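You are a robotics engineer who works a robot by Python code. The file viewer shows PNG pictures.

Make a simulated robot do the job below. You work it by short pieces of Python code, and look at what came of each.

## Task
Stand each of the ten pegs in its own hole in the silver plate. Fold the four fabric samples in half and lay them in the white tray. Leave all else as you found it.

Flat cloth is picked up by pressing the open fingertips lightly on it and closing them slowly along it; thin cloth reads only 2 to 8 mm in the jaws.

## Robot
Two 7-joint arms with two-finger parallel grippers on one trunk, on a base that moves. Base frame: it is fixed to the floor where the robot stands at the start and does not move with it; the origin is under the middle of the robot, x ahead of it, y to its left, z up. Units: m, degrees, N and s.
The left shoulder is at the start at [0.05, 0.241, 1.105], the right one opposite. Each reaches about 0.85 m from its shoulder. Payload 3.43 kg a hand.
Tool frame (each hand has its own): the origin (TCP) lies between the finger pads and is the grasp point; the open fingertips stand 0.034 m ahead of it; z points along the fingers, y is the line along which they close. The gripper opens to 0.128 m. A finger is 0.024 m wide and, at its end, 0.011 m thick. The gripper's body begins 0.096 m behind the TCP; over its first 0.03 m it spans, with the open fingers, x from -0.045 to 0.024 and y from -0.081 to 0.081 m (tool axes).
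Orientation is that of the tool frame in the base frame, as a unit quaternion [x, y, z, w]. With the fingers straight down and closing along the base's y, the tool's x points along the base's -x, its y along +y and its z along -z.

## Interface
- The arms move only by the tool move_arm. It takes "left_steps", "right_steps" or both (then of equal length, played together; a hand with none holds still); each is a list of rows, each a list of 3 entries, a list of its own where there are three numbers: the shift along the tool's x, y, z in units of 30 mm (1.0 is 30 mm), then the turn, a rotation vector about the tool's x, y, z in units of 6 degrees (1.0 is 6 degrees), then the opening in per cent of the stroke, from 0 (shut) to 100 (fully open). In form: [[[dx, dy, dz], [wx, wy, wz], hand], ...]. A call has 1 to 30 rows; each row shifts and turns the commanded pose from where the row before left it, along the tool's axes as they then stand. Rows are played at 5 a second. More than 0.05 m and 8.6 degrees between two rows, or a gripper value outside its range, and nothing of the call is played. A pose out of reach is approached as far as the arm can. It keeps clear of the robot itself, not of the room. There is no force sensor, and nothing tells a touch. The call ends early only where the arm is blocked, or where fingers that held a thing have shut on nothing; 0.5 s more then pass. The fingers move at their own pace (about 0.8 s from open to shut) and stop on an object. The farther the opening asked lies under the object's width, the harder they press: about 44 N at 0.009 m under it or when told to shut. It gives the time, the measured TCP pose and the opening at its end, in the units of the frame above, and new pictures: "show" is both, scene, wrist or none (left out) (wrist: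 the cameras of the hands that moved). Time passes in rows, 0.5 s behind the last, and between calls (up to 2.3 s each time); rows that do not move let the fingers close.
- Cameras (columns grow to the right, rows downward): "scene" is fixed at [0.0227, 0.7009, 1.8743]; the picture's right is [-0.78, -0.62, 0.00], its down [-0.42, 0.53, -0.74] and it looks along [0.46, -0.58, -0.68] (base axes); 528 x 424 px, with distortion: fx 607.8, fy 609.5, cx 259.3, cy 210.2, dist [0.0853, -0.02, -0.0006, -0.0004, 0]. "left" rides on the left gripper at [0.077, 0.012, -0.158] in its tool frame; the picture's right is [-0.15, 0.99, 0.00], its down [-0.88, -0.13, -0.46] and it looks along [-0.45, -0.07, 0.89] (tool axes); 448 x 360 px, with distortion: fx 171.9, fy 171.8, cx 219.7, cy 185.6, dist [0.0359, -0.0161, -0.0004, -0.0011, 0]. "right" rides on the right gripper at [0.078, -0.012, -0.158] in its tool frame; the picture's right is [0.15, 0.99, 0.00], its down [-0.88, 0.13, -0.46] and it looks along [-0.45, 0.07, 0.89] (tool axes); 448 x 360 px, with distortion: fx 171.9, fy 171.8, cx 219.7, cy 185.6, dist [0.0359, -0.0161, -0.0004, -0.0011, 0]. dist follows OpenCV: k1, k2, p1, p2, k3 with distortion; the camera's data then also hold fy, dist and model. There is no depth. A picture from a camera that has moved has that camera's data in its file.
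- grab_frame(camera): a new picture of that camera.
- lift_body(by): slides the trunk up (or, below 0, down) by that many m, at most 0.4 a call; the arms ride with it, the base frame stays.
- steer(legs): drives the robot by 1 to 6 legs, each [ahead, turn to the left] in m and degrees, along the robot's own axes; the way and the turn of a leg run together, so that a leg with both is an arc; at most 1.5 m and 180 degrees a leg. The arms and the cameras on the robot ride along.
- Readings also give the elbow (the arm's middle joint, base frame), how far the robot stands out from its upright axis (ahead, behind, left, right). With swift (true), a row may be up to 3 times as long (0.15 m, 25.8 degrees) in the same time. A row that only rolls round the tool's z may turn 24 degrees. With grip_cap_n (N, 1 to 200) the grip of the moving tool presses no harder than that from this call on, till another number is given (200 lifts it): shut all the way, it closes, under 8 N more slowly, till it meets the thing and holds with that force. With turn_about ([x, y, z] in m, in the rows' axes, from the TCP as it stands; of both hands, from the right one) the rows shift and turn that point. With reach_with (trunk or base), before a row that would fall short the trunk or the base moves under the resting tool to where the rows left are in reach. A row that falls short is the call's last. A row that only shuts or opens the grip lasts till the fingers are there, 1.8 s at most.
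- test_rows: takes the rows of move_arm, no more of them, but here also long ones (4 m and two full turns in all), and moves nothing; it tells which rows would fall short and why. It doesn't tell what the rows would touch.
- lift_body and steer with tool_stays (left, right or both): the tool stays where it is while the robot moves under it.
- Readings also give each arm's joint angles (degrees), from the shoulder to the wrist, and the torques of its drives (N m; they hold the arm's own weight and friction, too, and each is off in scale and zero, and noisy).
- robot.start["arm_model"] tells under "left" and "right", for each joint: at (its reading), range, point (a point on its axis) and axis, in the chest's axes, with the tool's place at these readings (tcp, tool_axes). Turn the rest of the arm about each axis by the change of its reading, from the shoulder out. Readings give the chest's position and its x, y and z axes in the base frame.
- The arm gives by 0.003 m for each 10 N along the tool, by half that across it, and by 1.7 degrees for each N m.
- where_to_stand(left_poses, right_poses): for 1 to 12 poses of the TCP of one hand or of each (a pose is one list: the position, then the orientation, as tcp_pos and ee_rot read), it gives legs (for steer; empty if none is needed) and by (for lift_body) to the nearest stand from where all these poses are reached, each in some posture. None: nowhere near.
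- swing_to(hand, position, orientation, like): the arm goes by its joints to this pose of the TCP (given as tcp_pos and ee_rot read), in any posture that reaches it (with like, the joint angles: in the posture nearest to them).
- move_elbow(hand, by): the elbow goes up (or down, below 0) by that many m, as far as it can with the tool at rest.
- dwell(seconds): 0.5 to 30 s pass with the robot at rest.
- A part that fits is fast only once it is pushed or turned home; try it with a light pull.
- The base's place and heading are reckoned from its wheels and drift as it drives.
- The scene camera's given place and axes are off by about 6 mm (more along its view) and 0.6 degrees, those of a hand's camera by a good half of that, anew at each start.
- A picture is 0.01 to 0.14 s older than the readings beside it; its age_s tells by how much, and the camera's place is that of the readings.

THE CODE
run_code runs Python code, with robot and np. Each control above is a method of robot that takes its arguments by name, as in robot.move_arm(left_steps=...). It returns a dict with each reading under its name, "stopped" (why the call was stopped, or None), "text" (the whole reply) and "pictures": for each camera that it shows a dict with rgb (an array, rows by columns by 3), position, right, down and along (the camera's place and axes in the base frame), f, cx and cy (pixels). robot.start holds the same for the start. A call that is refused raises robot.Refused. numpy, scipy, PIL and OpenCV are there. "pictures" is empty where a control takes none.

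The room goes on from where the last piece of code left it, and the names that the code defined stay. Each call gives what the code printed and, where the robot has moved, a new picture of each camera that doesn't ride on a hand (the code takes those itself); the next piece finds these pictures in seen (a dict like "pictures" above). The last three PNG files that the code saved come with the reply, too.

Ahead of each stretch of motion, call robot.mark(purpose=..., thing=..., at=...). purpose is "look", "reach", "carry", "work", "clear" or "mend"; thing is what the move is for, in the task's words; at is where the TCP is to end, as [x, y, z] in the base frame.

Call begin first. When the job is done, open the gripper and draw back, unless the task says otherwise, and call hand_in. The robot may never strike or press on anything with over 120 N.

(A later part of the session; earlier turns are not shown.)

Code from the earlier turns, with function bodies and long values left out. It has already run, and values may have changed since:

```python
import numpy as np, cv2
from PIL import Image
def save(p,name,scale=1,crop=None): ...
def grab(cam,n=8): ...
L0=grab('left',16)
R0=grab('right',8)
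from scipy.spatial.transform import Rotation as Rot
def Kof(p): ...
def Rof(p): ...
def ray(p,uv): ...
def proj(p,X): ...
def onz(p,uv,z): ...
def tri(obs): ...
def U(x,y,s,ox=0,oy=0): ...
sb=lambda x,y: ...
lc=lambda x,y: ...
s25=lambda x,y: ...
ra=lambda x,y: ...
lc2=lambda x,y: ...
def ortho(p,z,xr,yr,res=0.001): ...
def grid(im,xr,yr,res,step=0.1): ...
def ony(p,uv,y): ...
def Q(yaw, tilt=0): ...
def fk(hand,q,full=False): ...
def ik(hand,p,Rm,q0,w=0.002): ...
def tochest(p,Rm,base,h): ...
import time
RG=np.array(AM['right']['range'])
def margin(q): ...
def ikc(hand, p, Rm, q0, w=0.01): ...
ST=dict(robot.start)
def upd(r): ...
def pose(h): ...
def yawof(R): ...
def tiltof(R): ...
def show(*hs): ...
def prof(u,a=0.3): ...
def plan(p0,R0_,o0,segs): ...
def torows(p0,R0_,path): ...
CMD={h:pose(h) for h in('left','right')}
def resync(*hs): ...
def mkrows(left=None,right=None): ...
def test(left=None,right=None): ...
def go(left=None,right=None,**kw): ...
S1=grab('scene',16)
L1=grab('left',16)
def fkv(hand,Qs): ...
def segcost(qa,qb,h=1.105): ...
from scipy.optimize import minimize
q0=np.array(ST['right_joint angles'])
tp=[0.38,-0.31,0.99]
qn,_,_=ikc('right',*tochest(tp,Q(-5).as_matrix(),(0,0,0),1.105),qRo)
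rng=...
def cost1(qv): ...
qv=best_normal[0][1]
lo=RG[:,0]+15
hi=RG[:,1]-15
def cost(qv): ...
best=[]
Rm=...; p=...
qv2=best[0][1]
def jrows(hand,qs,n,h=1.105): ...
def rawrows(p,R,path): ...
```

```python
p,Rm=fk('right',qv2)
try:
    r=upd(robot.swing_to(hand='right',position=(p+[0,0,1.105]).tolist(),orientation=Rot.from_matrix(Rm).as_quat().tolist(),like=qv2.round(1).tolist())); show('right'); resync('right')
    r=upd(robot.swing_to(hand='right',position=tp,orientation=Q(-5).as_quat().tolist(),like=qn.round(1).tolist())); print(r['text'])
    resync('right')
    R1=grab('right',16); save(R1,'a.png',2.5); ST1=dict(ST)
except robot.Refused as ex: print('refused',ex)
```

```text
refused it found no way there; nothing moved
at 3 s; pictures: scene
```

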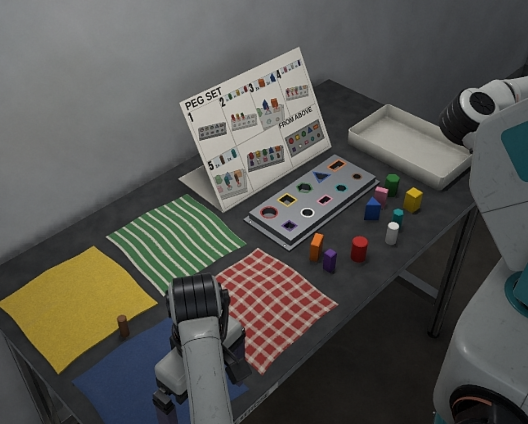

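```python
from scipy.ndimage import gaussian_filter1d
def resample(P,Rs,O,v=0.045,w=8.3,ramp=2.0):
    P=np.array(P); dP=np.linalg.norm(np.diff(P,axis=0),axis=1); dR=np.degrees((Rs[:-1].inv()*Rs[1:]).magnitude())
    c=np.r_[0,np.cumsum(np.maximum(np.maximum(dP/v,dR/w),1e-6))]; n=int(np.ceil(c[-1]+ramp)); a=min(0.5,ramp/n)
    s=prof(np.arange(1,n+1)/n,a)*c[-1]; s=np.clip(s,0,c[-1])
    from scipy.spatial.transform import Slerp
    Ri=Slerp(c,Rs)(s)
    return [(np.array([np.interp(x,c,P[:,k]) for k in range(3)]),Ri[i],float(np.interp(x,c,O))) for i,x in enumerate(s)]
Qs=np.r_[np.linspace(q0,qv2,100),np.linspace(qv2,qn,100)[1:]]
Qm=gaussian_filter1d(Qs,8,axis=0,mode='nearest'); wgt=np.exp(-((np.arange(199)-99)/35.)**4)[:,None]; Qs=Qs*(1-wgt)+Qm*wgt
P,Rm,_=fkv('right',Qs); P=P+[0,0,1.105]; P+=np.linspace(1,0,199)[:,None]*(CMD['right'][0]-P[0])
path=resample(P,Rot.from_matrix(Rm),np.full(199,100.)); path[-1]=(np.array(tp),Q(-5),100.)
print(len(path))
tt=robot.test_rows(right_steps=rawrows(*CMD['right'],path[::-1][::2][::-1]))['text']; print(tt)
if tt.startswith('every'):
    r=go(right=path); print(r['text'])
    R1=grab('right',16); save(R1,'a.png',2.5); ST1=dict(ST)
```

```text
56
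every row is in reach
right 56 rows; err mm [-0.2  0.3  0.2] deg [-0.04 -0.17  0.04] w 0.1279
right 56 rows; err mm [0.9 0.4 0. ] deg [0.01 0.23 0.19] w 0.1279
t: 14.8
left_tcp_pos: [0.4003, 0.3599, 1.0295]
left_ee_rot: [-0.001, 1.0, 0.0, -0.001]
left_width: 0.1279
left_joint angles: [113.7, 68.4, -88.9, 104.9, -75.0, 109.9, -140.7]
left_joint torques: [8.69, -2.6, 5.41, -1.58, -0.05, -0.02, -0.03]
left_elbow: [0.171, 0.522, 1.159]
right_tcp_pos: [0.3809, -0.3096, 0.99]
right_ee_rot: [0.042, 0.999, 0.0, -0.002]
right_width: 0.1279
right_joint angles: [90.4, 65.8, -66.7, 115.5, -79.0, 111.3, -123.3]
right_joint torques: [8.78, -0.57, 5.61, -0.87, 0.13, 0.13, -0.09]
right_elbow: [0.194, -0.516, 1.114]
right joints allow a turn about the tool's z of: [290.0, -50.0]
trunk travel left (down, up): [-0.276, 0.125]
robot x, y, heading: [0.002, 0.0021, -0.1]
stands out: [0.45, 0.28, 0.58, 0.58]
chest position: [-0.0, -0.0, 1.1052]
chest axes: [[1.0, 0.0, 0.0], [0.0, 1.0, 0.0], [0.0, 0.0, 1.0]]
at 15 s; pictures: scene, a.png
```

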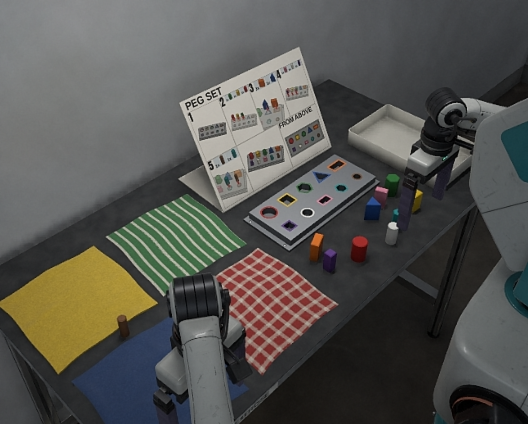

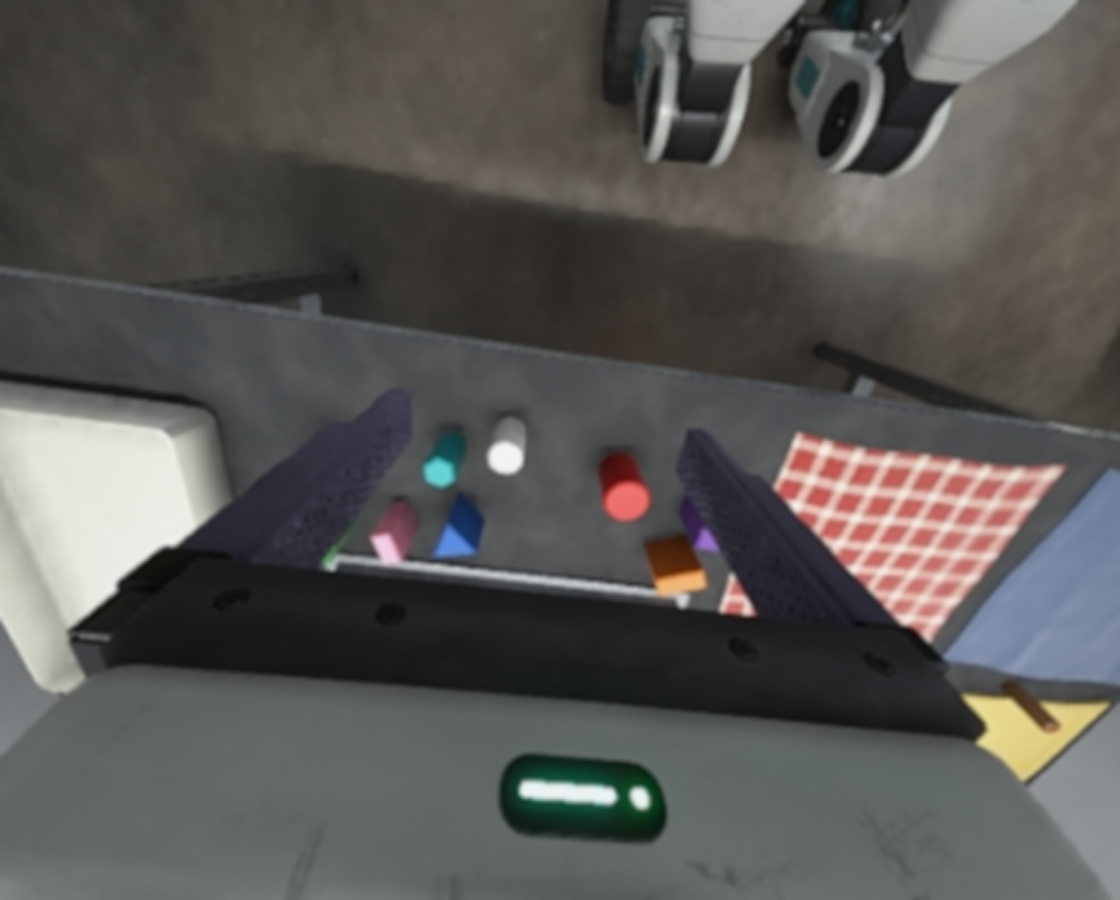

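```python
S2=grab('scene',8)
robot.mark(purpose='reach',thing='red peg (drive up to the table)',at=[0.52,-0.31,0.99])
r=upd(robot.steer(legs=[[0.14,0]])); print(r['text']); resync('left','right')
R2=grab('right',24); L2=grab('left',16); S3=grab('scene',8); ST2=dict(ST)
save(R2,'a.png',5,(100,100,350,260)); save(L2,'b.png',2.5)
print({k:v for k,v in R2.items() if k!='rgb'})
```

```text
t: 16.3
left_tcp_pos: [0.5418, 0.3595, 1.0293]
left_ee_rot: [0.0, 1.0, 0.0, -0.001]
left_width: 0.1279
left_joint angles: [113.7, 68.4, -88.9, 104.9, -75.0, 109.9, -140.7]
left_joint torques: [9.35, -2.65, 5.1, -1.75, -0.07, 0.05, -0.06]
left_elbow: [0.313, 0.522, 1.159]
right_tcp_pos: [0.5215, -0.3102, 0.99]
right_ee_rot: [0.044, 0.999, 0.0, 0.0]
right_width: 0.1279
right_joint angles: [90.4, 65.9, -66.7, 115.7, -79.0, 111.2, -123.2]
right_joint torques: [9.26, -0.01, 5.53, -1.0, 0.04, 0.02, -0.05]
right_elbow: [0.334, -0.517, 1.114]
trunk travel left (down, up): [-0.276, 0.125]
robot x, y, heading: [0.141, 0.0033, 0.0]
stands out: [0.45, 0.28, 0.58, 0.58]
chest position: [0.1412, -0.0001, 1.1052]
chest axes: [[1.0, -0.0009, -0.0003], [0.0009, 1.0, 0.0], [0.0003, 0.0, 1.0]]
{'position': array([ 0.4433, -0.3144,  1.1482]), 'right': array([-0.0598,  0.9982,  0.0009]), 'down': array([0.8885, 0.0528, 0.4558]), 'along': array([ 0.4549,  0.028 , -0.8901]), 'f': 171.9, 'cx': 219.7, 'cy': 185.6, 'fy': 171.8, 'dist': array([ 0.0359, -0.0161, -0.0004, -0.0011,  0.    ]), 'model': 'radial', 'age_s': 0.046, 'std': np.float64(5.336739912521766)}
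at 16 s; pictures: scene, a.png, b.png
```

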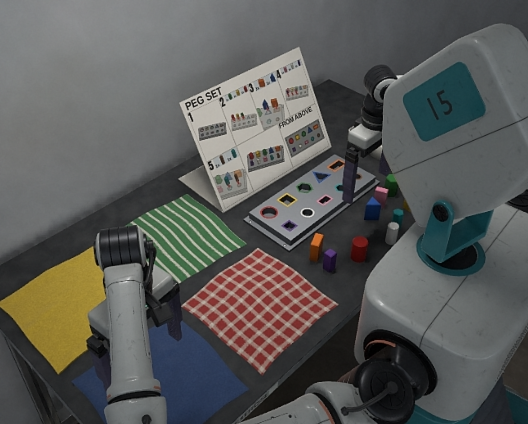

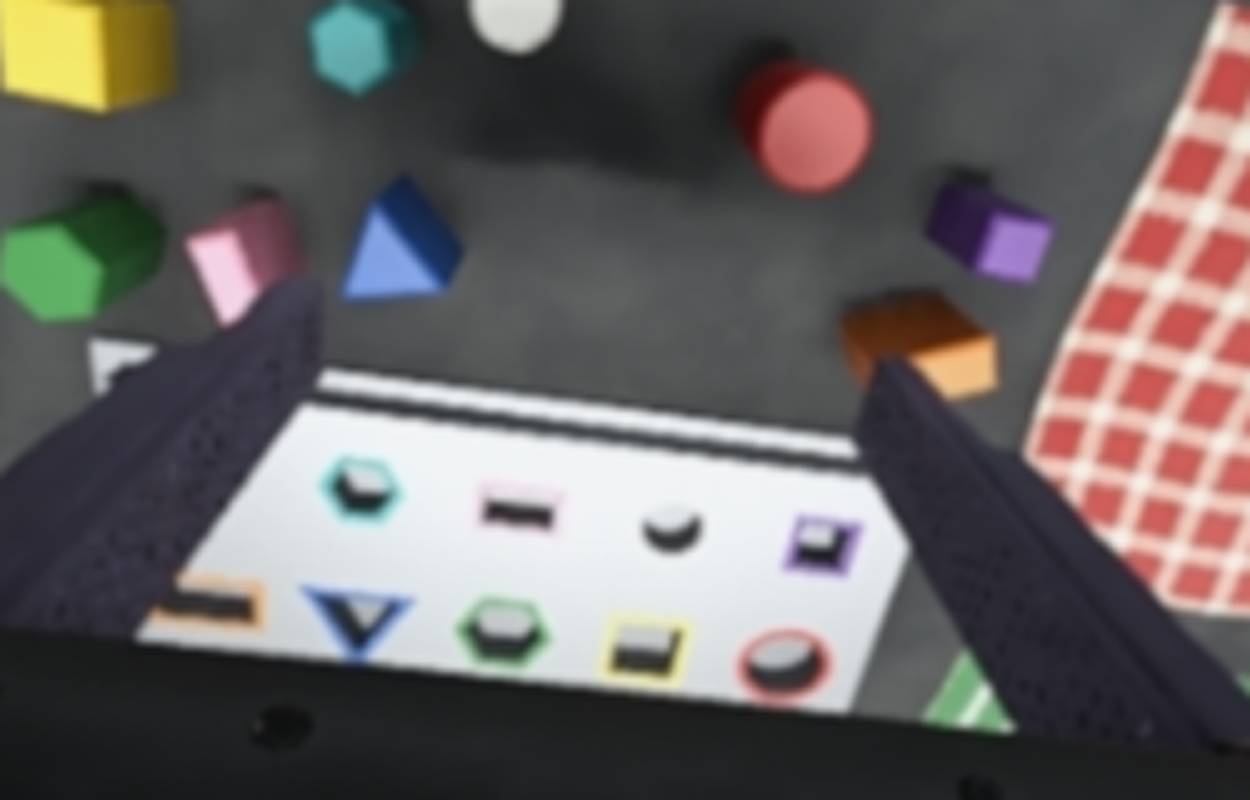

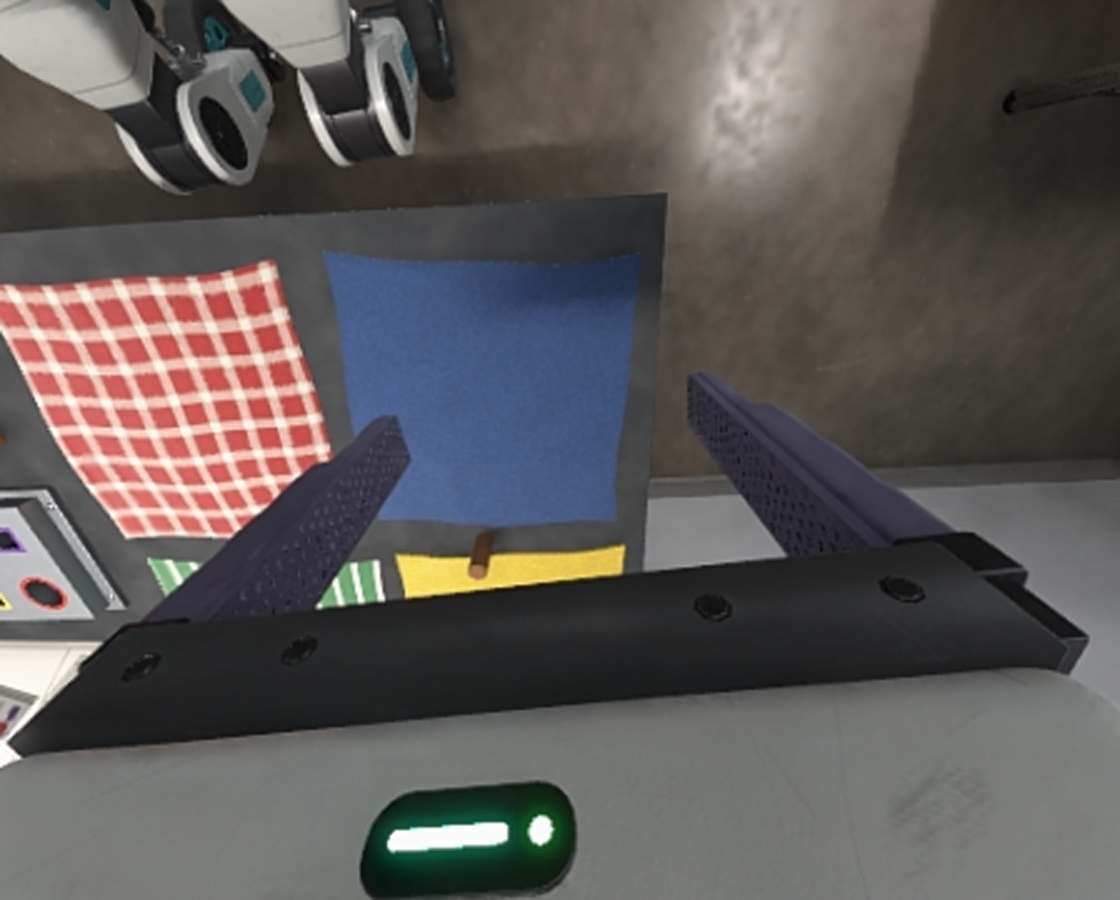

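```python
from scipy.ndimage import gaussian_filter
def ngon(n,af,ph=0):
    r=af/2/np.cos(np.pi/n); a=np.radians(ph)+np.arange(n)*2*np.pi/n+np.pi/n
    return np.c_[r*np.cos(a),r*np.sin(a)]
def shape(kind,s,grow=0):
    # local 2D outline, CCW; local +x is a face normal (tri: apex on +x)
    if kind=='cyl': return ngon(32,s[0]*0.998+2*grow)
    if kind=='hex': return ngon(6,s[0]+2*grow)
    if kind=='tri': return ngon(3,s[0]*2/3+2*grow,180)   # s = altitude
    if kind=='sq': return ngon(4,s[0]+2*grow)
    a,b=s[0]/2+grow,s[1]/2+grow; return np.array([[a,b],[-a,b],[-a,-b],[a,-b]])
def rot2(d): a=np.radians(d); return np.array([[np.cos(a),-np.sin(a)],[np.sin(a),np.cos(a)]])
def lift3(P2,xy,yaw,z): return np.c_[P2@rot2(yaw).T+xy,np.full(len(P2),z)]
SS=3
class Patch:
    def __init__(s,img,pts,pad=5,mask=None):
        H,W=img.shape[:2]; lo=np.floor(pts.min(0)-pad).astype(int); hi=np.ceil(pts.max(0)+pad).astype(int)
        s.x0,s.y0=max(lo[0],0),max(lo[1],0); s.x1,s.y1=min(hi[0]+1,W),min(hi[1]+1,H)
        s.ok=(s.x1-s.x0>6)and(s.y1-s.y0>6)
        if not s.ok: return
        s.I=img[s.y0:s.y1,s.x0:s.x1].astype(float); h,w=s.I.shape[:2]
        s.gx=(s.x0+(np.arange(w*SS)+.5)/SS-.5).astype(np.float32)[None,:]; s.gy=(s.y0+(np.arange(h*SS)+.5)/SS-.5).astype(np.float32)[:,None]
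        s.gx=s.gx-s.x0; s.gy=s.gy-s.y0
        s.m=np.ones((h,w),bool) if mask is None else mask[s.y0:s.y1,s.x0:s.x1].copy()
        s.X,s.Y=np.meshgrid(np.linspace(-1,1,w),np.linspace(-1,1,h))
    def sd(s,P):
        P=P-[s.x0,s.y0]; E=np.roll(P,-1,0)-P; A=np.sum(P[:,0]*np.roll(P[:,1],-1)-P[:,1]*np.roll(P[:,0],-1))
        N=np.c_[-E[:,1],E[:,0]]*np.sign(A); N/=np.linalg.norm(N,axis=1,keepdims=True)+1e-12; c=(N*P).sum(1)
        N=N.astype(np.float32);c=c.astype(np.float32); d=None
        for n,cc in zip(N,c):
            e=(n[0]*s.gx-cc)+n[1]*s.gy; d=e if d is None else np.minimum(d,e,out=d)
        return d
    def cov(s,P): return np.clip(s.sd(P)*SS*0.8+.5,0,1)
    def down(s,c,sig):
        h,w=s.I.shape[:2]; c=cv2.GaussianBlur(c,(0,0),max(sig,0.05)*SS,borderType=cv2.BORDER_REPLICATE)
        return c.reshape(h,SS,w,SS).mean((1,3)).astype(float)
    def solve(s,covs,sig,grad=(0,),ret=False):
        B=[]
        for i,c in enumerate(covs):
            d=s.down(c,sig); B.append(d)
            if i in grad: B+= [d*s.X,d*s.Y]
        Bf=np.stack(B,-1); A=Bf[s.m]; y=s.I[s.m]; w=getattr(s,'w',np.ones(len(y)))[:,None]
        Aw=A*w; co=np.linalg.solve(Aw.T@Aw+1e-4*np.eye(A.shape[1]),Aw.T@(y*w))
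        if ret: return Bf@co
        return ((A@co-y)*w).ravel()
def hull(P): return cv2.convexHull(np.array(P,np.float32),returnPoints=False).ravel()
def hole_covs(pt,p,kind,s,rim,xy,yaw,z,depth,off=(0,0)):
    I=shape(kind,s); O=shape(kind,s,rim)
    co=pt.cov(proj(p,lift3(O,xy,yaw,z))+off); ci=pt.cov(proj(p,lift3(I,xy,yaw,z))+off); cf=pt.cov(proj(p,lift3(I,xy,yaw,z-depth))+off)*ci
    return [1-co,co-ci,ci-cf,cf]
def prism_covs(pt,p,T,B,kind,offT=(0,0),offB=(0,0)):
    t=proj(p,T)+offT; b=proj(p,B)+offB; top=pt.cov(t); al=np.r_[t,b]; sil=np.maximum(pt.cov(al[hull(al)]),top); side=sil-top
    covs=[1-sil,top]; n=len(T)
    if kind=='cyl': return covs+[side]
    fs=[]
    for i in range(n):
        j=(i+1)%n; nn=np.cross(B[i]-T[i],T[j]-T[i]); 
        if nn@((T[i]+T[j])/2-T.mean(0))<0: nn=-nn
        if nn@(p['position']-T[i])>0: fs.append(pt.cov(np.array([t[i],t[j],b[j],b[i]]))+1e-6)
    if not fs: return covs+[side]
    tot=sum(fs); return covs+[side*f/tot for f in fs]
KIND=dict(red='cyl',yellow='sq',green='hex',blue='tri',orange='rect',purple='sq',white='cyl',pink='rect',teal='hex',brown='cyl')
NAMES=list(KIND)
HS=dict(red=[.036],yellow=[.031],green=[.032],blue=[.033],orange=[.019,.043],purple=[.021],white=[.026],pink=[.016,.030],teal=[.022],brown=[.018])
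CAM0={'right':(np.array([0.078,-0.012,-0.158]),None),'left':(np.array([0.077,0.012,-0.158]),None)}
def toolcam(p,st,h):
    P=np.array(st[h+'_tcp_pos']);R=Rot.from_quat(st[h+'_ee_rot']).as_matrix()
    return R.T@(p['position']-P),R.T@Rof(p)
for p,st in((R0,robot.start),(R1,ST1),(R2,ST2)): print(*toolcam(p,st,'right'))
for p,st in((L0,robot.start),(L2,ST2)): print(*toolcam(p,st,'left'))
def fingers(w):
    out=[]
    for sg in(-1,1):
        out.append(np.array([[x,sg*(w/2+dy),z] for x,dy,z in[(.012,0,.034),(-.012,0,.034),(.012,.011,.034),(-.012,.011,.034),(.014,0,-.096),(-.014,0,-.096),(.014,.024,-.096),(-.014,.024,-.096)]]))
    return out
def overlay(p,polys,scale=3,crop=None,name='a.png',col=(0,255,0)):
    im=p['rgb']; ox=oy=0
    if crop: im=im[crop[1]:crop[3],crop[0]:crop[2]]; ox,oy=crop[:2]
    im=cv2.resize(im,None,fx=scale,fy=scale,interpolation=cv2.INTER_CUBIC)
    for P in polys:
        uv=proj(p,P) if P.shape[1]==3 else P
        cv2.polylines(im,[(((uv-[ox,oy]+.5)*scale-.5)*16).astype(np.int32)],True,col,1,cv2.LINE_AA,4)
    if name: Image.fromarray(im).save(name)
    return im
P_,R_=pose('right'); F=[R_.apply(f)+P_ for f in fingers(.128)]
overlay(R2,[f[i] for f in F for i in([0,1,3,2],[0,1,5,4],[0,2,6,4])],4,(60,70,400,280))
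xr=(0.38,0.8);yr=(-0.6,-0.1)
save(np.hstack([grid(ortho(R2,0.828,xr,yr,0.0007),xr,yr,0.0007),grid(ortho(R2,0.86,xr,yr,0.0007),xr,yr,0.0007)]),'c.png')
```

```text
[ 0.0775 -0.0111 -0.1582] [[ 0.1468 -0.88   -0.4517]
 [ 0.9892  0.1303  0.0677]
 [-0.0007 -0.4567  0.8896]]
[ 0.0777 -0.011  -0.1581] [[ 0.1461 -0.88   -0.4519]
 [ 0.9893  0.1297  0.0674]
 [-0.0007 -0.4569  0.8895]]
[ 0.0775 -0.0111 -0.1582] [[ 0.1473 -0.8804 -0.4507]
 [ 0.9891  0.1307  0.0679]
 [-0.0009 -0.4558  0.8901]]
[ 0.0766  0.0109 -0.1584] [[-0.1464 -0.8804 -0.451 ]
 [ 0.9892 -0.1299 -0.0674]
 [ 0.0008 -0.456   0.89  ]]
[ 0.0766  0.0105 -0.1584] [[-0.1457 -0.8803 -0.4516]
 [ 0.9893 -0.13   -0.0658]
 [-0.0008 -0.4563  0.8898]]
at 16 s; pictures: a.png, c.png
```

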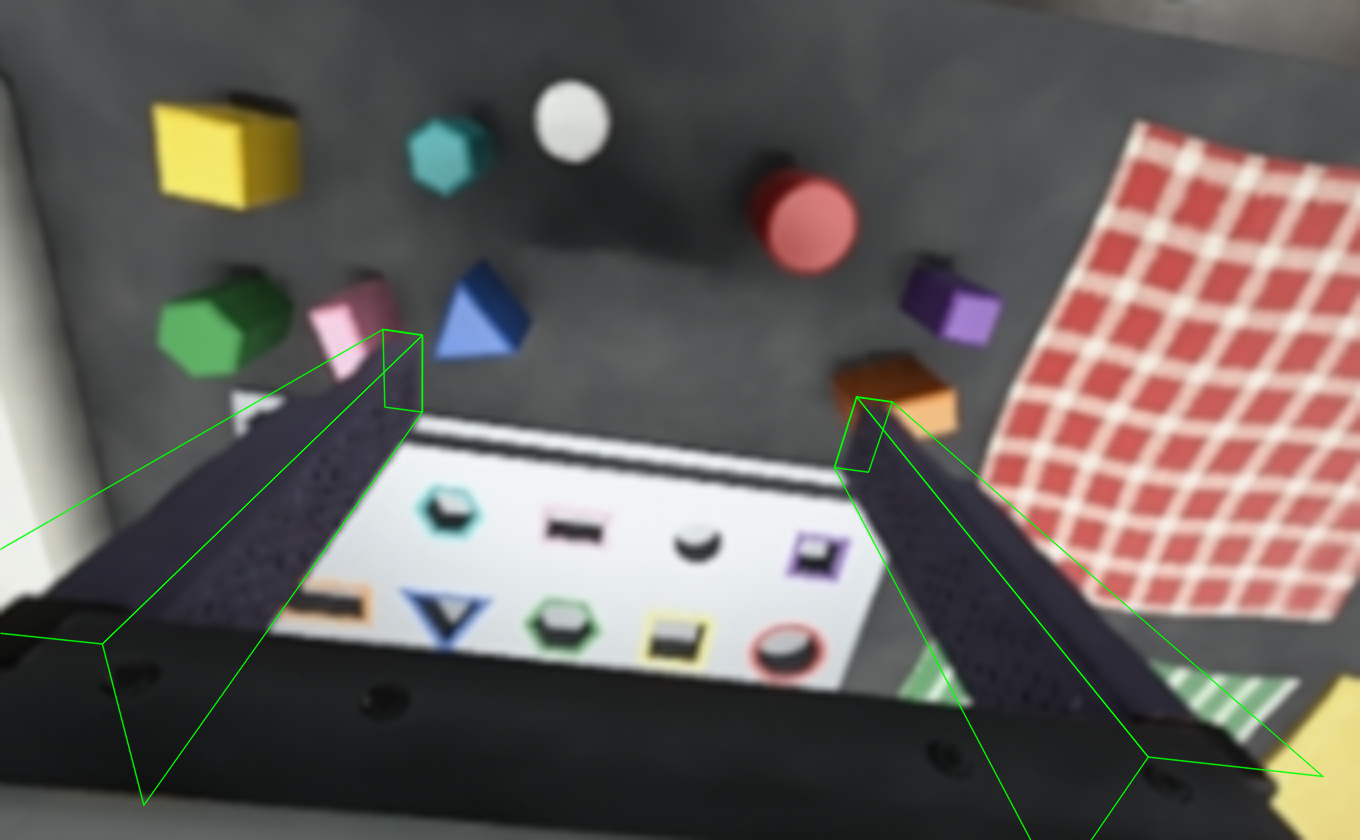

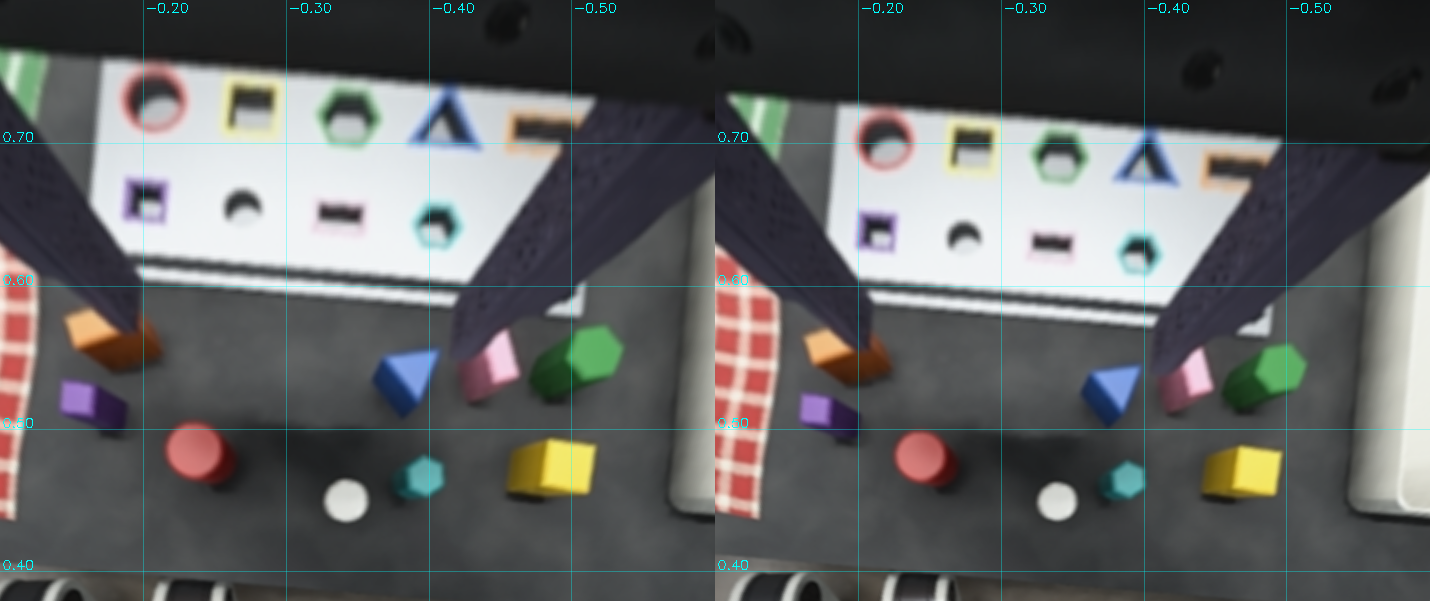

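```python
VIEWS={}
def addview(name,p,cam,stand,w=0.128,held=None): VIEWS[name]=dict(p=p,cam=cam,stand=stand,w=w,held=held,obs={}); return VIEWS[name]
for n,p,c,s in(('S',S1,'scene',-1),('R0',R0,'right',0),('R1',R1,'right',0),('R2',R2,'right',1),('L0',L0,'left',0),('L1',L1,'left',0),('L2',L2,'left',1)): addview(n,p,c,s)
def put(v,f,d,sig=0.5):
    for k,q in d.items(): VIEWS[v]['obs'][k]=(np.array(f(*q)),np.eye(2)/sig)
put('S',lambda x,y:U(x,y,7,240,145),dict(h_red=(204,472),h_yellow=(331,384),h_green=(453,299),h_blue=(566,221),h_orange=(678,141),h_purple=(346,564),h_white=(473,472),h_pink=(594,385),h_teal=(709,301),h_brown=(818,219),t_orange=(541,663),t_purple=(632,757),t_red=(841,674),t_white=(1074,565),t_teal=(1108,471),t_blue=(931,401),t_pink=(993,313),t_green=(1071,229),t_yellow=(1220,332)))
put('S',s25,dict(t_brown=(305,796),c_rnr=(845,762),c_rfl=(454,766),c_bfr=(436,784),c_bnr=(622,973),c_ynr=(394,759),c_ynl=(147,935)),0.7)
put('R2',lambda x,y:U(x,y,4,60,70),dict(h_red=(788,651),h_yellow=(677,638),h_green=(563,625),h_blue=(446,614),h_purple=(818,555),h_white=(697,541),h_pink=(576,526),h_teal=(449,510),t_yellow=(200,155),t_teal=(441,157),t_white=(573,121),t_red=(812,225),t_purple=(975,318),t_blue=(476,333),t_green=(200,340),c_rnr=(1139,120)))
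put('R1',s25,dict(t_teal=(440,471),t_white=(506,455),t_red=(627,500),t_blue=(455,545),t_pink=(385,548),t_orange=(680,582),c_rnr=(797,433),c_rnl=(1064,466),t_brown=(1052,728)),0.7)
put('R0',ra,dict(c_rnr=(563,188),c_rfl=(688,712),c_bfr=(733,712),t_brown=(980,893)),0.7)
put('L0',lc,dict(t_red=(495,353),t_white=(172,300),t_teal=(70,362),t_pink=(90,553),t_blue=(208,520),h_brown=(218,700),h_teal=(368,694),h_purple=(828,675)))
put('L0',lc2,dict(c_rnr=(61,206),c_rfl=(491,542),c_bfr=(526,534),c_rnl=(517,176),c_bnr=(595,163),c_bnl=(1073,159)))
put('L1',s25,dict(h_white=(35,637),h_purple=(90,637),h_green=(17,680),t_orange=(25,589),c_rnr=(79,438),c_rnl=(343,424),c_bnl=(646,420)),0.7)
put('L2',s25,dict(h_red=(44,592),t_brown=(478,571),c_rnl=(273,260),c_bnr=(324,251),c_bnl=(640,254),c_ynr=(396,556),c_ynl=(625,545)),0.7)
# parameters: name -> [value, prior mean, prior sigma]
PAR={}
def par(k,v,s): v=np.atleast_1d(np.array(v,float)); PAR[k]=[v.copy(),v.copy(),np.broadcast_to(np.array(s,float),v.shape).copy()]
d2r=np.pi/180
par('m_right',np.zeros(6),[.002]*3+[.25*d2r]*3); par('m_left',np.zeros(6),[.002]*3+[.25*d2r]*3); par('m_scene',np.zeros(6),[.005,.005,.01]+[.5*d2r]*3)
par('stand0',np.zeros(3),[.002,.002,.2*d2r])
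par('plate',[0.67,-0.335,-5,0.828],[.1,.1,10,.05]); par('lay',[0.067,0.07],[.01,.01]); par('zt',0.803,.05); par('ztop',0.86,.05)
for n in NAMES:
    par('ho_'+n,[0,0],[.004,.0001] if n=='blue' else .0001); par('pz_'+n,0,.004)
for n,xy in dict(red=(.48,-.245),yellow=(.47,-.48),green=(.54,-.49),blue=(.53,-.38),orange=(.56,-.18),purple=(.51,-.17),white=(.45,-.34),pink=(.54,-.43),teal=(.46,-.39),brown=(.74,.26)).items(): par('p_'+n,xy,.2)
for k in('rnr','rfl','bfr','bnr','ynr','ynl','rnl','bnl'): par('c_'+k,[.6,.1,0.002],[1,1,.001])
V=lambda k:PAR[k][0]
def holexy(n):
    i=NAMES.index(n); pl=V('plate'); l=np.array([V('lay')[1]*(.5 if i<5 else -.5),V('lay')[0]*(2-i%5)])+V('ho_'+n)
    return pl[:2]+rot2(pl[2])@l
def point(k):
    t,n=k.split('_',1)
    if t=='h': return np.r_[holexy(n),V('plate')[3]]
    if t=='t': return np.r_[V('p_'+n),V('ztop')+V('pz_'+n)]
    if t=='b': return np.r_[V('p_'+n),V('zt')]
    if t=='c': return V(k)+[0,0,V('zt')[0]]
    return V(k)
def rv2m(v): return cv2.Rodrigues(np.array(v,float))[0]
def corrcam(p,cam,stand=1,vn=None):
    if '_R' not in p: p['_R']=Rof(p)
    m=V('m_'+cam); R=p['_R']; pos=p['position']+R@m[:3]; R=R@rv2m(m[3:])
    if vn is not None and 'v_'+vn in PAR:
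        v=V('v_'+vn); pos=pos+v[:3]; R=rv2m(v[3:])@R
    if 'stand%d'%stand in PAR:
        s=V('stand%d'%stand); Rz=rv2m([0,0,s[2]]); pos=Rz@pos+[s[0],s[1],0]; R=Rz@R
    q=dict(p); q.update(position=pos,right=R[:,0],down=R[:,1],along=R[:,2],_R=R); return q
_Rof=Rof
def Rof(p): return p['_R'] if '_R' in p else _Rof(p)
def cam(vn): v=VIEWS[vn]; return corrcam(v['p'],v['cam'],v['stand'],vn)
def BA(verbose=True,fixed=()):
    for vn,v in VIEWS.items():
        if v['cam']!='scene' and 'v_'+vn not in PAR: par('v_'+vn,np.zeros(6),[.0004]*3+[.08*d2r]*3)
    keys=[k for k in PAR if k not in fixed]; sz=[len(PAR[k][0]) for k in keys]; off=np.r_[0,np.cumsum(sz)]
    sig=np.concatenate([PAR[k][2] for k in keys]); mu=np.concatenate([PAR[k][1] for k in keys])
    vs=[vn for vn in VIEWS if VIEWS[vn]['obs']]
    def rview(vn):
        o=VIEWS[vn]['obs']; uv=proj(cam(vn),[point(k) for k in o])
        return np.concatenate([W@(u-q) for u,(q,W) in zip(uv,o.values())])
    for it in range(6):
        x=np.concatenate([PAR[k][0] for k in keys]); r0={vn:rview(vn) for vn in vs}; ro=np.r_[0,np.cumsum([len(r0[v]) for v in vs])]
        r=np.concatenate([r0[v] for v in vs]); J=np.zeros((len(r),len(x)))
        for ki,k in enumerate(keys):
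            for j in range(sz[ki]):
                e=1e-6; PAR[k][0][j]+=e
                for vi,vn in enumerate(vs):
                    if k.startswith('v_') and k!='v_'+vn: continue
                    if k[:2] in('p_','pz','ho','c_','x_') and not any(o.endswith(k.split('_',1)[1]) for o in VIEWS[vn]['obs']): continue
                    J[ro[vi]:ro[vi+1],off[ki]+j]=(rview(vn)-r0[vn])/e
                PAR[k][0][j]-=e
        w=1/np.sqrt(np.maximum(1,np.abs(r)/1.5)) if it>0 else np.ones(len(r))
        A=np.r_[J*w[:,None]*sig,np.eye(len(x))]; b=-np.r_[r*w,(x-mu)/sig]
        dx=np.linalg.lstsq(A,b,rcond=None)[0]*sig; x=x+dx
        for ki,k in enumerate(keys): PAR[k][0]=x[off[ki]:off[ki+1]].copy()
        if it>0 and np.abs(dx).max()<2e-5: break
    sd=np.sqrt(np.diag(np.linalg.inv(A.T@A)))*sig
    global SD; SD={k:sd[off[i]:off[i+1]] for i,k in enumerate(keys)}
    if verbose:
        print('rms',{vn:round(float(np.sqrt(np.mean(rview(vn)**2))),2) for vn in vs})
        for k in('m_right','m_left','m_scene'): print(k,(V(k)[:3]*1000).round(2),(V(k)[3:]/d2r).round(2),'+-',(SD[k][:3]*1000).round(2),(SD[k][3:]/d2r).round(2))
        for k in('stand0','plate','lay','zt','ztop','ho_blue'): print(k,V(k),'+-',SD[k])
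BA()
for n in NAMES: print(n,point('t_'+n),point('h_'+n))
```

```text
rms {'S': 0.34, 'R0': 0.59, 'R1': 0.32, 'R2': 0.3, 'L0': 0.39, 'L1': 0.59, 'L2': 0.49}
m_right [-0.53 -1.11 -4.31] [ 0.15 -0.01  0.2 ] +- [1.74 1.65 1.56] [0.17 0.16 0.14]
m_left [1.91 0.65 4.64] [-0.14 -0.11 -0.25] +- [1.69 1.63 1.54] [0.19 0.13 0.13]
m_scene [ 3.11 -5.09  4.2 ] [ 0.31 -0.28 -0.57] +- [3.91 3.85 4.27] [0.16 0.16 0.16]
stand0 [ 0.0021 -0.0005  0.0003] +- [0.0009 0.0011 0.0018]
plate [ 0.6768 -0.3418 -5.1074  0.8328] +- [0.0021 0.0021 0.2364 0.0021]
lay [0.068  0.0697] +- [0.0004 0.0007]
zt [0.805] +- [0.002]
ztop [0.8599] +- [0.0024]
ho_blue [0.0005 0.    ] +- [0.0012 0.0001]
red [ 0.4772 -0.243   0.8602] [ 0.7236 -0.2094  0.8328]
yellow [ 0.4656 -0.481   0.8602] [ 0.7175 -0.2771  0.8328]
green [ 0.5386 -0.4981  0.8605] [ 0.7115 -0.3449  0.8328]
blue [ 0.5275 -0.3803  0.8617] [ 0.7059 -0.4126  0.8328]
orange [ 0.5591 -0.1843  0.8593] [ 0.6994 -0.4803  0.8328]
purple [ 0.5108 -0.1672  0.8596] [ 0.6542 -0.2032  0.8328]
white [ 0.4446 -0.3396  0.8597] [ 0.6481 -0.2709  0.8328]
pink [ 0.536  -0.4391  0.8587] [ 0.6421 -0.3387  0.8328]
teal [ 0.4603 -0.39    0.8593] [ 0.636  -0.4064  0.8328]
brown [0.7388 0.2609 0.8594] [ 0.63   -0.4741  0.8328]
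at 16 s; pictures: none, as the robot has not moved
```

```python
MS={'right':[toolcam(p,st,'right') for p,st in((R0,robot.start),(R1,ST1),(R2,ST2))],'left':[toolcam(p,st,'left') for p,st in((L0,robot.start),(L2,ST2))]}
def mount(h): return np.mean([m[0] for m in MS[h]],0),Rot.from_matrix([m[1] for m in MS[h]]).mean().as_matrix()
def camtool(h):
    t,R=mount(h); base=dict(R2 if h=='right' else L2); base.update(position=t,_R=R); return corrcam(base,h,99)
def toolof(c,h):
    ct=camtool(h); R=c['_R']@ct['_R'].T; return c['position']-R@ct['position'],R
BODY={'right':np.array([(0,735),(68,628),(118,568),(158,543),(230,550),(912,619),(952,657),(992,727),(1120,860),(1120,900),(0,900)])/2.5,
      'left':np.array([(0,742),(128,617),(890,537),(980,527),(1032,567),(1092,637),(1120,697),(1120,900),(0,900)])/2.5}
def fillpoly(m,P,dil=0):
    t=np.zeros(m.shape,np.uint8); cv2.fillPoly(t,[np.round(np.clip(P,-2000,2000)*16).astype(np.int32)],1,cv2.LINE_8,4)
    if dil: t=cv2.dilate(t,cv2.getStructuringElement(cv2.MORPH_ELLIPSE,(2*dil+1,2*dil+1)))
    m[t>0]=False
def fingers(w):
    return [np.array([[x,sg*(w/2+dy),z] for x,dy,z in[(.012,0,.034),(-.012,0,.034),(.012,.009,.034),(-.012,.009,.034),(.014,0,-.08),(-.014,0,-.08),(.014,.022,-.08),(-.014,.022,-.08)]]) for sg in(-1,1)]
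def handmask(h,w,dil=3):
    m=np.ones((360,448),bool); fillpoly(m,BODY[h],dil); ct=camtool(h)
    for f in fingers(w):
        uv=proj(ct,f); fillpoly(m,uv[hull(uv)],dil)
    return m
SIG={'right':1.0,'left':0.45,'scene':0.45}
PS=dict(red=[.035],yellow=[.030],green=[.031],blue=[.032],orange=[.017,.042],purple=[.020],white=[.025],pink=[.015,.029],teal=[.021],brown=[.017])
PYAW=dict(red=0,yellow=-8,green=10,blue=-50,orange=18,purple=-5,white=0,pink=101,teal=30,brown=0)
RIM=[.0055]; DEPTH=[.02]
def pegTB(n,s=None,yaw=None,xy=None):
    P=shape(KIND[n],PS[n] if s is None else s); yaw=PYAW[n] if yaw is None else yaw; xy=V('p_'+n) if xy is None else xy
    return lift3(P,xy,yaw,point('t_'+n)[2]),lift3(P,xy,yaw,V('zt')[0])
ONTABLE=set(NAMES); INHOLE=set()
def inholeTB(n):
    P=shape(KIND[n],PS[n]); pl=V('plate'); H=V('ztop')[0]-V('zt')[0]
    return lift3(P,holexy(n),pl[2],pl[3]-DEPTH[0]+H),lift3(P,holexy(n),pl[2],pl[3])
def viewmask(vn,skip=None):
    v=VIEWS[vn]; c=cam(vn)
    m=np.ones(v['p']['rgb'].shape[:2],bool) if v['cam']=='scene' else handmask(v['cam'],v['w'])
    v.setdefault('ontable',set(ONTABLE)); v.setdefault('inhole',set(INHOLE))
    for n in v['ontable']|v['inhole']:
        if n==skip: continue
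        X=np.concatenate(pegTB(n) if n in v['ontable'] else inholeTB(n)); cc=(X-c['position'])@c['_R']
        if (cc[:,2]<0.02).any() or (np.hypot(cc[:,0],cc[:,1])>2*cc[:,2]).any(): continue
        uv=proj(c,X); fillpoly(m,uv[hull(uv)],2)
    if v.get('held') is not None:
        uv=proj(camtool(v['cam']),v['held']); fillpoly(m,uv[hull(uv)],3)
    return m
def gn(f,x0,steps,pt,iters=8,prior=None):
    x=np.array(x0,float); steps=np.array(steps,float); x0=x.copy()
    for it in range(iters):
        if hasattr(pt,'w'): del pt.w
        r=f(x)
        if it>=2:
            e=np.linalg.norm(r.reshape(-1,3),axis=1); pt.w=1/np.sqrt(1+(e/25)**2); r=f(x)
        J=np.stack([(f(x+np.eye(len(x))[i]*steps[i])-f(x-np.eye(len(x))[i]*steps[i]))/2 for i in range(len(x))],1)
        H=J.T@J; g=J.T@r; s2=np.mean(r**2)*20
        if prior is not None: pw=(steps/np.array(prior))**2*s2; H=H+np.diag(pw); g=g+pw*(x-x0)/steps
        d=-np.linalg.solve(H+1e-6*np.eye(len(x)),g); d/=max(1,np.abs(d).max()/8); x=x+d*steps
        if it>=2 and np.abs(d).max()<0.1: break
    C=np.linalg.inv(H+1e-6*np.eye(len(x)))*s2*np.outer(steps,steps)
    return x,C,np.sqrt(np.mean(r**2))
def fithole(vn,n,full=False,m=None):
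    v=VIEWS[vn]; c=cam(vn); pl=V('plate'); xy=holexy(n); k=KIND[n]; m=viewmask(vn) if m is None else m
    cc=(np.r_[xy,pl[3]]-c['position'])@c['_R']
    if cc[2]<0.05 or np.hypot(cc[0],cc[1])>1.4*cc[2]: return None
    O=proj(c,lift3(shape(k,HS[n],RIM[0]+0.007),xy,pl[2],pl[3])); pt=Patch(v['p']['rgb'],O,2,m)
    if not pt.ok: return None
    ins=pt.down(pt.cov(O),0.1)>0.5; tot=cv2.contourArea(O.astype(np.float32)); pt.m&=ins; fr=pt.m.sum()/tot
    if fr<0.45: return None
    ns=len(HS[n]); sg=SIG[v['cam']]
    if full:
        f=lambda x:pt.solve(hole_covs(pt,c,k,x[5:],x[2],xy,pl[2],pl[3],x[3],x[:2]),x[4])
        x,C,e=gn(f,[0,0,RIM[0],DEPTH[0],sg]+list(HS[n]),[.1,.1,.0002,.0005,.05]+[.0002]*ns,pt,prior=[3,3,.003,.01,.5]+[.005]*ns)
    else:
        f=lambda x:pt.solve(hole_covs(pt,c,k,HS[n],RIM[0],xy,pl[2],pl[3],DEPTH[0],x[:2]),sg)
        x,C,e=gn(f,[0,0],[.1,.1],pt,prior=[3,3])
    return x,C,e,fr,proj(c,np.r_[xy,pl[3]])[0]+x[:2]
def fitpeg(vn,n,full=False):
    v=VIEWS[vn]; c=cam(vn); k=KIND[n]; T,B=pegTB(n); cc=(T.mean(0)-c['position'])@c['_R']
    if cc[2]<0.05 or np.hypot(cc[0],cc[1])>1.4*cc[2]: return None
    uv=proj(c,np.r_[T,B]); pt=Patch(v['p']['rgb'],uv,5,viewmask(vn,n))
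    if not pt.ok: return None
    pt.m&=pt.sd(uv[hull(uv)])[1::3,1::3]>-4.5
    t=proj(c,T); fr=(pt.m&(pt.sd(t)[1::3,1::3]>0)).sum()/cv2.contourArea(t.astype(np.float32))
    if fr<0.5: return None
    ns=len(PS[n]); sg=SIG[v['cam']]
    def f(x):
        T,B=pegTB(n,x[5:] if full else None,x[4]); return pt.solve(prism_covs(pt,c,T,B,k,x[:2],x[2:4]),sg,grad=(0,1,2) if k=='cyl' else (0,1))
    x,C,e=gn(f,[0,0,0,0,PYAW[n]]+(list(PS[n]) if full else []),[.1]*4+[.01 if k=='cyl' else 1]+([.0002]*ns if full else []),pt,iters=10,prior=[3,3,2,2,.001 if k=='cyl' else 20]+([.005]*ns if full else []))
    return x,C,e,fr,proj(c,point('t_'+n))[0]+x[:2],proj(c,point('b_'+n))[0]+x[2:4]
t=time.time()
for vn in('S','R2'):
    for n in NAMES:
        o=fithole(vn,n,True)
        if o: x=o[0]; print(vn,'hole',n,x[:2].round(2),'rim,depth',(x[2:4]*1000).round(1),'sig %.2f'%x[4],'size',(x[5:]*1000).round(2),'e %.1f fr %.2f'%(o[2],o[3]))
for vn in('S','R2','L0'):
    for n in NAMES:
        o=fitpeg(vn,n,True)
        if o: x=o[0]; print(vn,'peg',n,x[:4].round(2),'yaw %.1f'%x[4],'size',(x[5:]*1000).round(2),'e %.1f fr %.2f'%(o[2],o[3]))
print(time.time()-t)
```

```text
S hole red [-0.18 -0.1 ] rim,depth [ 4.3 19.6] sig 0.27 size [36.79] e 5.5 fr 1.00
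S hole yellow [-0.18 -0.11] rim,depth [ 4.8 19. ] sig 0.17 size [30.43] e 6.3 fr 1.00
S hole green [-0.12 -0.05] rim,depth [ 3.9 20.1] sig 0.04 size [33.22] e 5.1 fr 0.99
S hole blue [0.   0.08] rim,depth [ 4.1 19.3] sig 0.22 size [33.81] e 5.3 fr 1.01
S hole orange [-0.12  0.04] rim,depth [ 5.5 19.2] sig 0.20 size [20.35 42.52] e 5.5 fr 1.00
S hole purple [-0.21 -0.1 ] rim,depth [ 4.3 18.9] sig 0.16 size [21.34] e 4.9 fr 1.01
S hole white [-0.15 -0.12] rim,depth [ 4.4 19.4] sig 0.23 size [26.67] e 5.2 fr 1.00
S hole pink [-0.1  -0.05] rim,depth [ 4.6 19.6] sig 0.21 size [16.6  30.47] e 4.6 fr 1.00
S hole teal [-0.    0.05] rim,depth [ 5.1 20.4] sig 0.23 size [23.79] e 4.6 fr 1.00
S hole brown [-0.06  0.02] rim,depth [ 4.4 20. ] sig 0.21 size [20.35] e 3.4 fr 1.00
R2 hole red [-0.29  0.48] rim,depth [ 3.8 18.9] sig 0.92 size [36.88] e 3.3 fr 0.59
R2 hole yellow [-0.2   0.54] rim,depth [ 5.4 19.2] sig 0.83 size [30.09] e 3.1 fr 0.59
R2 hole green [-0.18  0.4 ] rim,depth [ 4.1 18.1] sig 0.84 size [32.39] e 2.7 fr 0.62
R2 hole blue [-0.06  0.28] rim,depth [ 4.2 18.2] sig 0.78 size [33.29] e 3.7 fr 0.66
R2 hole purple [-0.21  0.34] rim,depth [ 4.6 16.9] sig 0.81 size [20.63] e 3.9 fr 0.93
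R2 hole white [-0.1   0.39] rim,depth [ 5.6 17.3] sig 0.86 size [25.48] e 1.6 fr 1.00
R2 hole pink [-0.09  0.46] rim,depth [ 5.  16.7] sig 0.86 size [14.58 29.81] e 2.9 fr 1.00
R2 hole teal [-0.   0.3] rim,depth [ 4.4 17.3] sig 0.89 size [22.83] e 3.3 fr 1.00
S peg red [-0.24  0.02  0.36 -0.22] yaw 0.0 size [35.32] e 4.2 fr 1.01
S peg yellow [ 0.01  0.03  0.51 -1.46] yaw -9.1 size [30.13] e 5.8 fr 1.01
S peg green [0.25 0.32 0.87 0.09] yaw 12.3 size [31.65] e 4.7 fr 0.99
S peg orange [-0.21 -0.04 -0.06 -0.81] yaw 19.0 size [19.6  41.54] e 6.7 fr 0.99
S peg purple [ 0.23 -0.29  0.45  0.79] yaw -5.0 size [20.68] e 4.8 fr 0.97
S peg teal [ 0.21 -0.01  0.16  0.09] yaw 34.0 size [22.74] e 4.2 fr 1.01
S peg brown [-0.02 -0.44 -0.77  0.36] yaw 0.0 size [19.91] e 8.3 fr 0.99
R2 peg red [-0.23  0.67 -2.56 -2.44] yaw 0.0 size [34.23] e 4.9 fr 1.00
R2 peg yellow [-0.04  0.75 -2.53  0.67] yaw -8.9 size [30.35] e 6.2 fr 1.00
R2 peg green [ 0.04 -0.   -0.73 -1.28] yaw 9.9 size [32.14] e 4.6 fr 1.01
R2 peg blue [-1.69  0.16 -1.45  0.02] yaw -51.7 size [31.05] e 5.3 fr 1.00
R2 peg purple [-1.07  0.23 -1.14 -1.16] yaw -5.1 size [20.05] e 5.0 fr 1.00
R2 peg white [-0.59  0.6  -0.67  0.26] yaw -0.0 size [26.38] e 3.4 fr 1.01
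R2 peg pink [-0.05  0.01 -3.55  1.79] yaw 104.7 size [16.67 28.48] e 4.9 fr 0.72
R2 peg teal [-0.44  0.22 -1.53 -0.11] yaw 35.7 size [21.77] e 3.9 fr 0.99
L0 peg red [ 0.06  0.25 -0.77  0.15] yaw 0.0 size [35.44] e 5.4 fr 1.01
4.322486639022827
at 16 s; pictures: none, as the robot has not moved
```

```python
HS.update(red=[.0366],yellow=[.0306],green=[.033],blue=[.0336],orange=[.0204,.0425],purple=[.0213],white=[.0266],pink=[.0166,.0305],teal=[.0236],brown=[.0204])
PS.update(red=[.0354],yellow=[.0299],green=[.0319],blue=[.032],orange=[.0195,.0415],purple=[.0204],white=[.0258],pink=[.0157,.0295],teal=[.0226],brown=[.0195])
PYAW.update(yellow=-9,green=11,blue=-51.5,orange=19,purple=-5,pink=104,teal=35)
RIM[0]=.0045; DEPTH[0]=.0195; SIG.update(right=0.87,scene=0.22,left=0.3)
def Wof(C,floor):
    C=C+np.eye(2)*floor**2; return np.linalg.cholesky(np.linalg.inv(C)).T
def measure(vn,pr=False,pegs=True):
    v=VIEWS[vn]; m=viewmask(vn); v.setdefault('yaws',{})
    for n in NAMES:
        if n not in v['inhole']:
            o=fithole(vn,n,m=m)
            if o and np.abs(o[0]).max()<5:
                v['obs']['h_'+n]=(o[4],Wof(o[1],0.08/o[3]**2))
                if pr: print(vn,'hole',n,o[0].round(2),np.sqrt(np.diag(o[1])).round(2),'e %.1f fr %.2f'%(o[2],o[3]))
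        if pegs and n in v['ontable']:
            o=fitpeg(vn,n)
            if o and np.abs(o[0][:2]).max()<6:
                v['obs']['t_'+n]=(o[4],Wof(o[1][:2,:2],0.12/min(o[3],1)**2)); v['yaws'][n]=(o[0][4],np.sqrt(o[1][4,4]))
                if pr: print(vn,'peg',n,o[0].round(2),np.sqrt(np.diag(o[1])).round(2),'e %.1f fr %.2f'%(o[2],o[3]))
for vn in('S','R2','R1','L0','L2'): measure(vn)
BA()
for n in NAMES: print(n,point('t_'+n),point('h_'+n))
pct=lambda w:100*w/0.128
t=point('t_red'); hov=[t[0],t[1],t[2]+0.052]
robot.mark(purpose='reach',thing='red peg',at=[t[0],t[1],t[2]+0.007])
seg=[dict(p=hov,R=Q(-5),o=pct(0.066),n=6)]
test(right=seg); r=go(right=seg); show('right')
def snap(name,h='right',stand=1,held=None,n=16):
    p=grab(h,n); MS[h].append(toolcam(p,ST,h)); v=addview(name,p,h,stand,ST[h+'_width'],held); v['st']=dict(ST); v['ontable']=set(ONTABLE); v['inhole']=set(INHOLE); return p
p=snap('red_hov'); measure('red_hov',True)
save(p,'a.png',4,(60,30,400,280))
```

```text
rms {'S': 0.36, 'R0': 0.66, 'R1': 0.46, 'R2': 0.31, 'L0': 0.41, 'L1': 0.6, 'L2': 0.43}
m_right [-0.72 -1.39 -4.72] [ 0.12 -0.02  0.27] +- [1.68 1.57 1.5 ] [0.14 0.12 0.12]
m_left [2.3  1.4  4.96] [-0.12 -0.11 -0.3 ] +- [1.62 1.54 1.48] [0.15 0.1  0.12]
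m_scene [ 5.1  -2.69  4.6 ] [ 0.43 -0.35 -0.51] +- [2.96 2.49 3.72] [0.09 0.12 0.12]
stand0 [ 0.0018  0.0001 -0.0018] +- [0.0008 0.0009 0.0014]
plate [ 0.6776 -0.3424 -5.2135  0.8331] +- [0.0019 0.0019 0.1341 0.0019]
lay [0.068 0.07 ] +- [0.0002 0.0003]
zt [0.8052] +- [0.0019]
ztop [0.8594] +- [0.0022]
ho_blue [ 0. -0.] +- [0.0003 0.0001]
red [ 0.4781 -0.2435  0.8598] [ 0.7248 -0.2102  0.8331]
yellow [ 0.4663 -0.4821  0.8595] [ 0.7186 -0.2779  0.8331]
green [ 0.5381 -0.4984  0.8603] [ 0.7124 -0.3456  0.8331]
blue [ 0.5284 -0.3841  0.8586] [ 0.7063 -0.4132  0.8331]
orange [ 0.5598 -0.1848  0.8591] [ 0.7001 -0.4809  0.8331]
purple [ 0.5111 -0.1688  0.8593] [ 0.6551 -0.2038  0.8331]
white [ 0.4451 -0.3408  0.8597] [ 0.6489 -0.2715  0.8331]
pink [ 0.5364 -0.4398  0.8583] [ 0.6427 -0.3392  0.8331]
teal [ 0.4604 -0.391   0.8588] [ 0.6365 -0.4069  0.8331]
brown [0.7395 0.26   0.8603] [ 0.6304 -0.4746  0.8331]
6 rows; every row is in reach
right 6 rows; err mm [-0.   0.9  0. ] deg [-0.34  0.01 -0.04] w 0.0663
right [ 0.4781 -0.2426  0.9118] yaw -5.04 tilt [-0.02 -0.34] w 0.0663 q [81.7, 62.4, -71.2, 130.9, -85.5, 101.4, -106.6] tq [8.6, 0.77, 5.38, -0.64, 0.09, -0.02, -0.08]
t 17.9 base [0.1402, 0.0019, 0.1] chest [0.1416, -0.0, 1.1052] out [0.45, 0.28, 0.58, 0.57]
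red_hov peg red [-1.84 -5.63  0.52 -5.47  0.  ] [0.36 0.3  0.27 0.28 0.  ] e 3.4 fr 1.00
red_hov peg yellow [ 0.41  0.41 -1.86  0.77 -9.39] [0.06 0.05 0.15 0.11 0.31] e 6.8 fr 1.00
red_hov peg green [ 0.84  0.04 -0.17 -0.48 10.07] [0.11 0.08 0.29 0.2  0.93] e 5.9 fr 1.02
red_hov peg blue [  0.39   0.31   0.45  -0.83 -52.11] [0.08 0.07 0.23 0.23 0.41] e 6.2 fr 0.98
red_hov peg white [0.68 0.36 0.13 0.45 0.  ] [0.05 0.04 0.17 0.1  0.  ] e 4.9 fr 0.92
red_hov peg pink [  0.91   1.14  -5.42   3.69 103.33] [0.12 0.13 0.45 0.41 0.76] e 7.7 fr 0.84
red_hov peg teal [ 0.47  0.33 -0.48  0.75 34.75] [0.08 0.07 0.64 0.33 1.03] e 6.0 fr 1.00
at 18 s; pictures: scene, a.png
```

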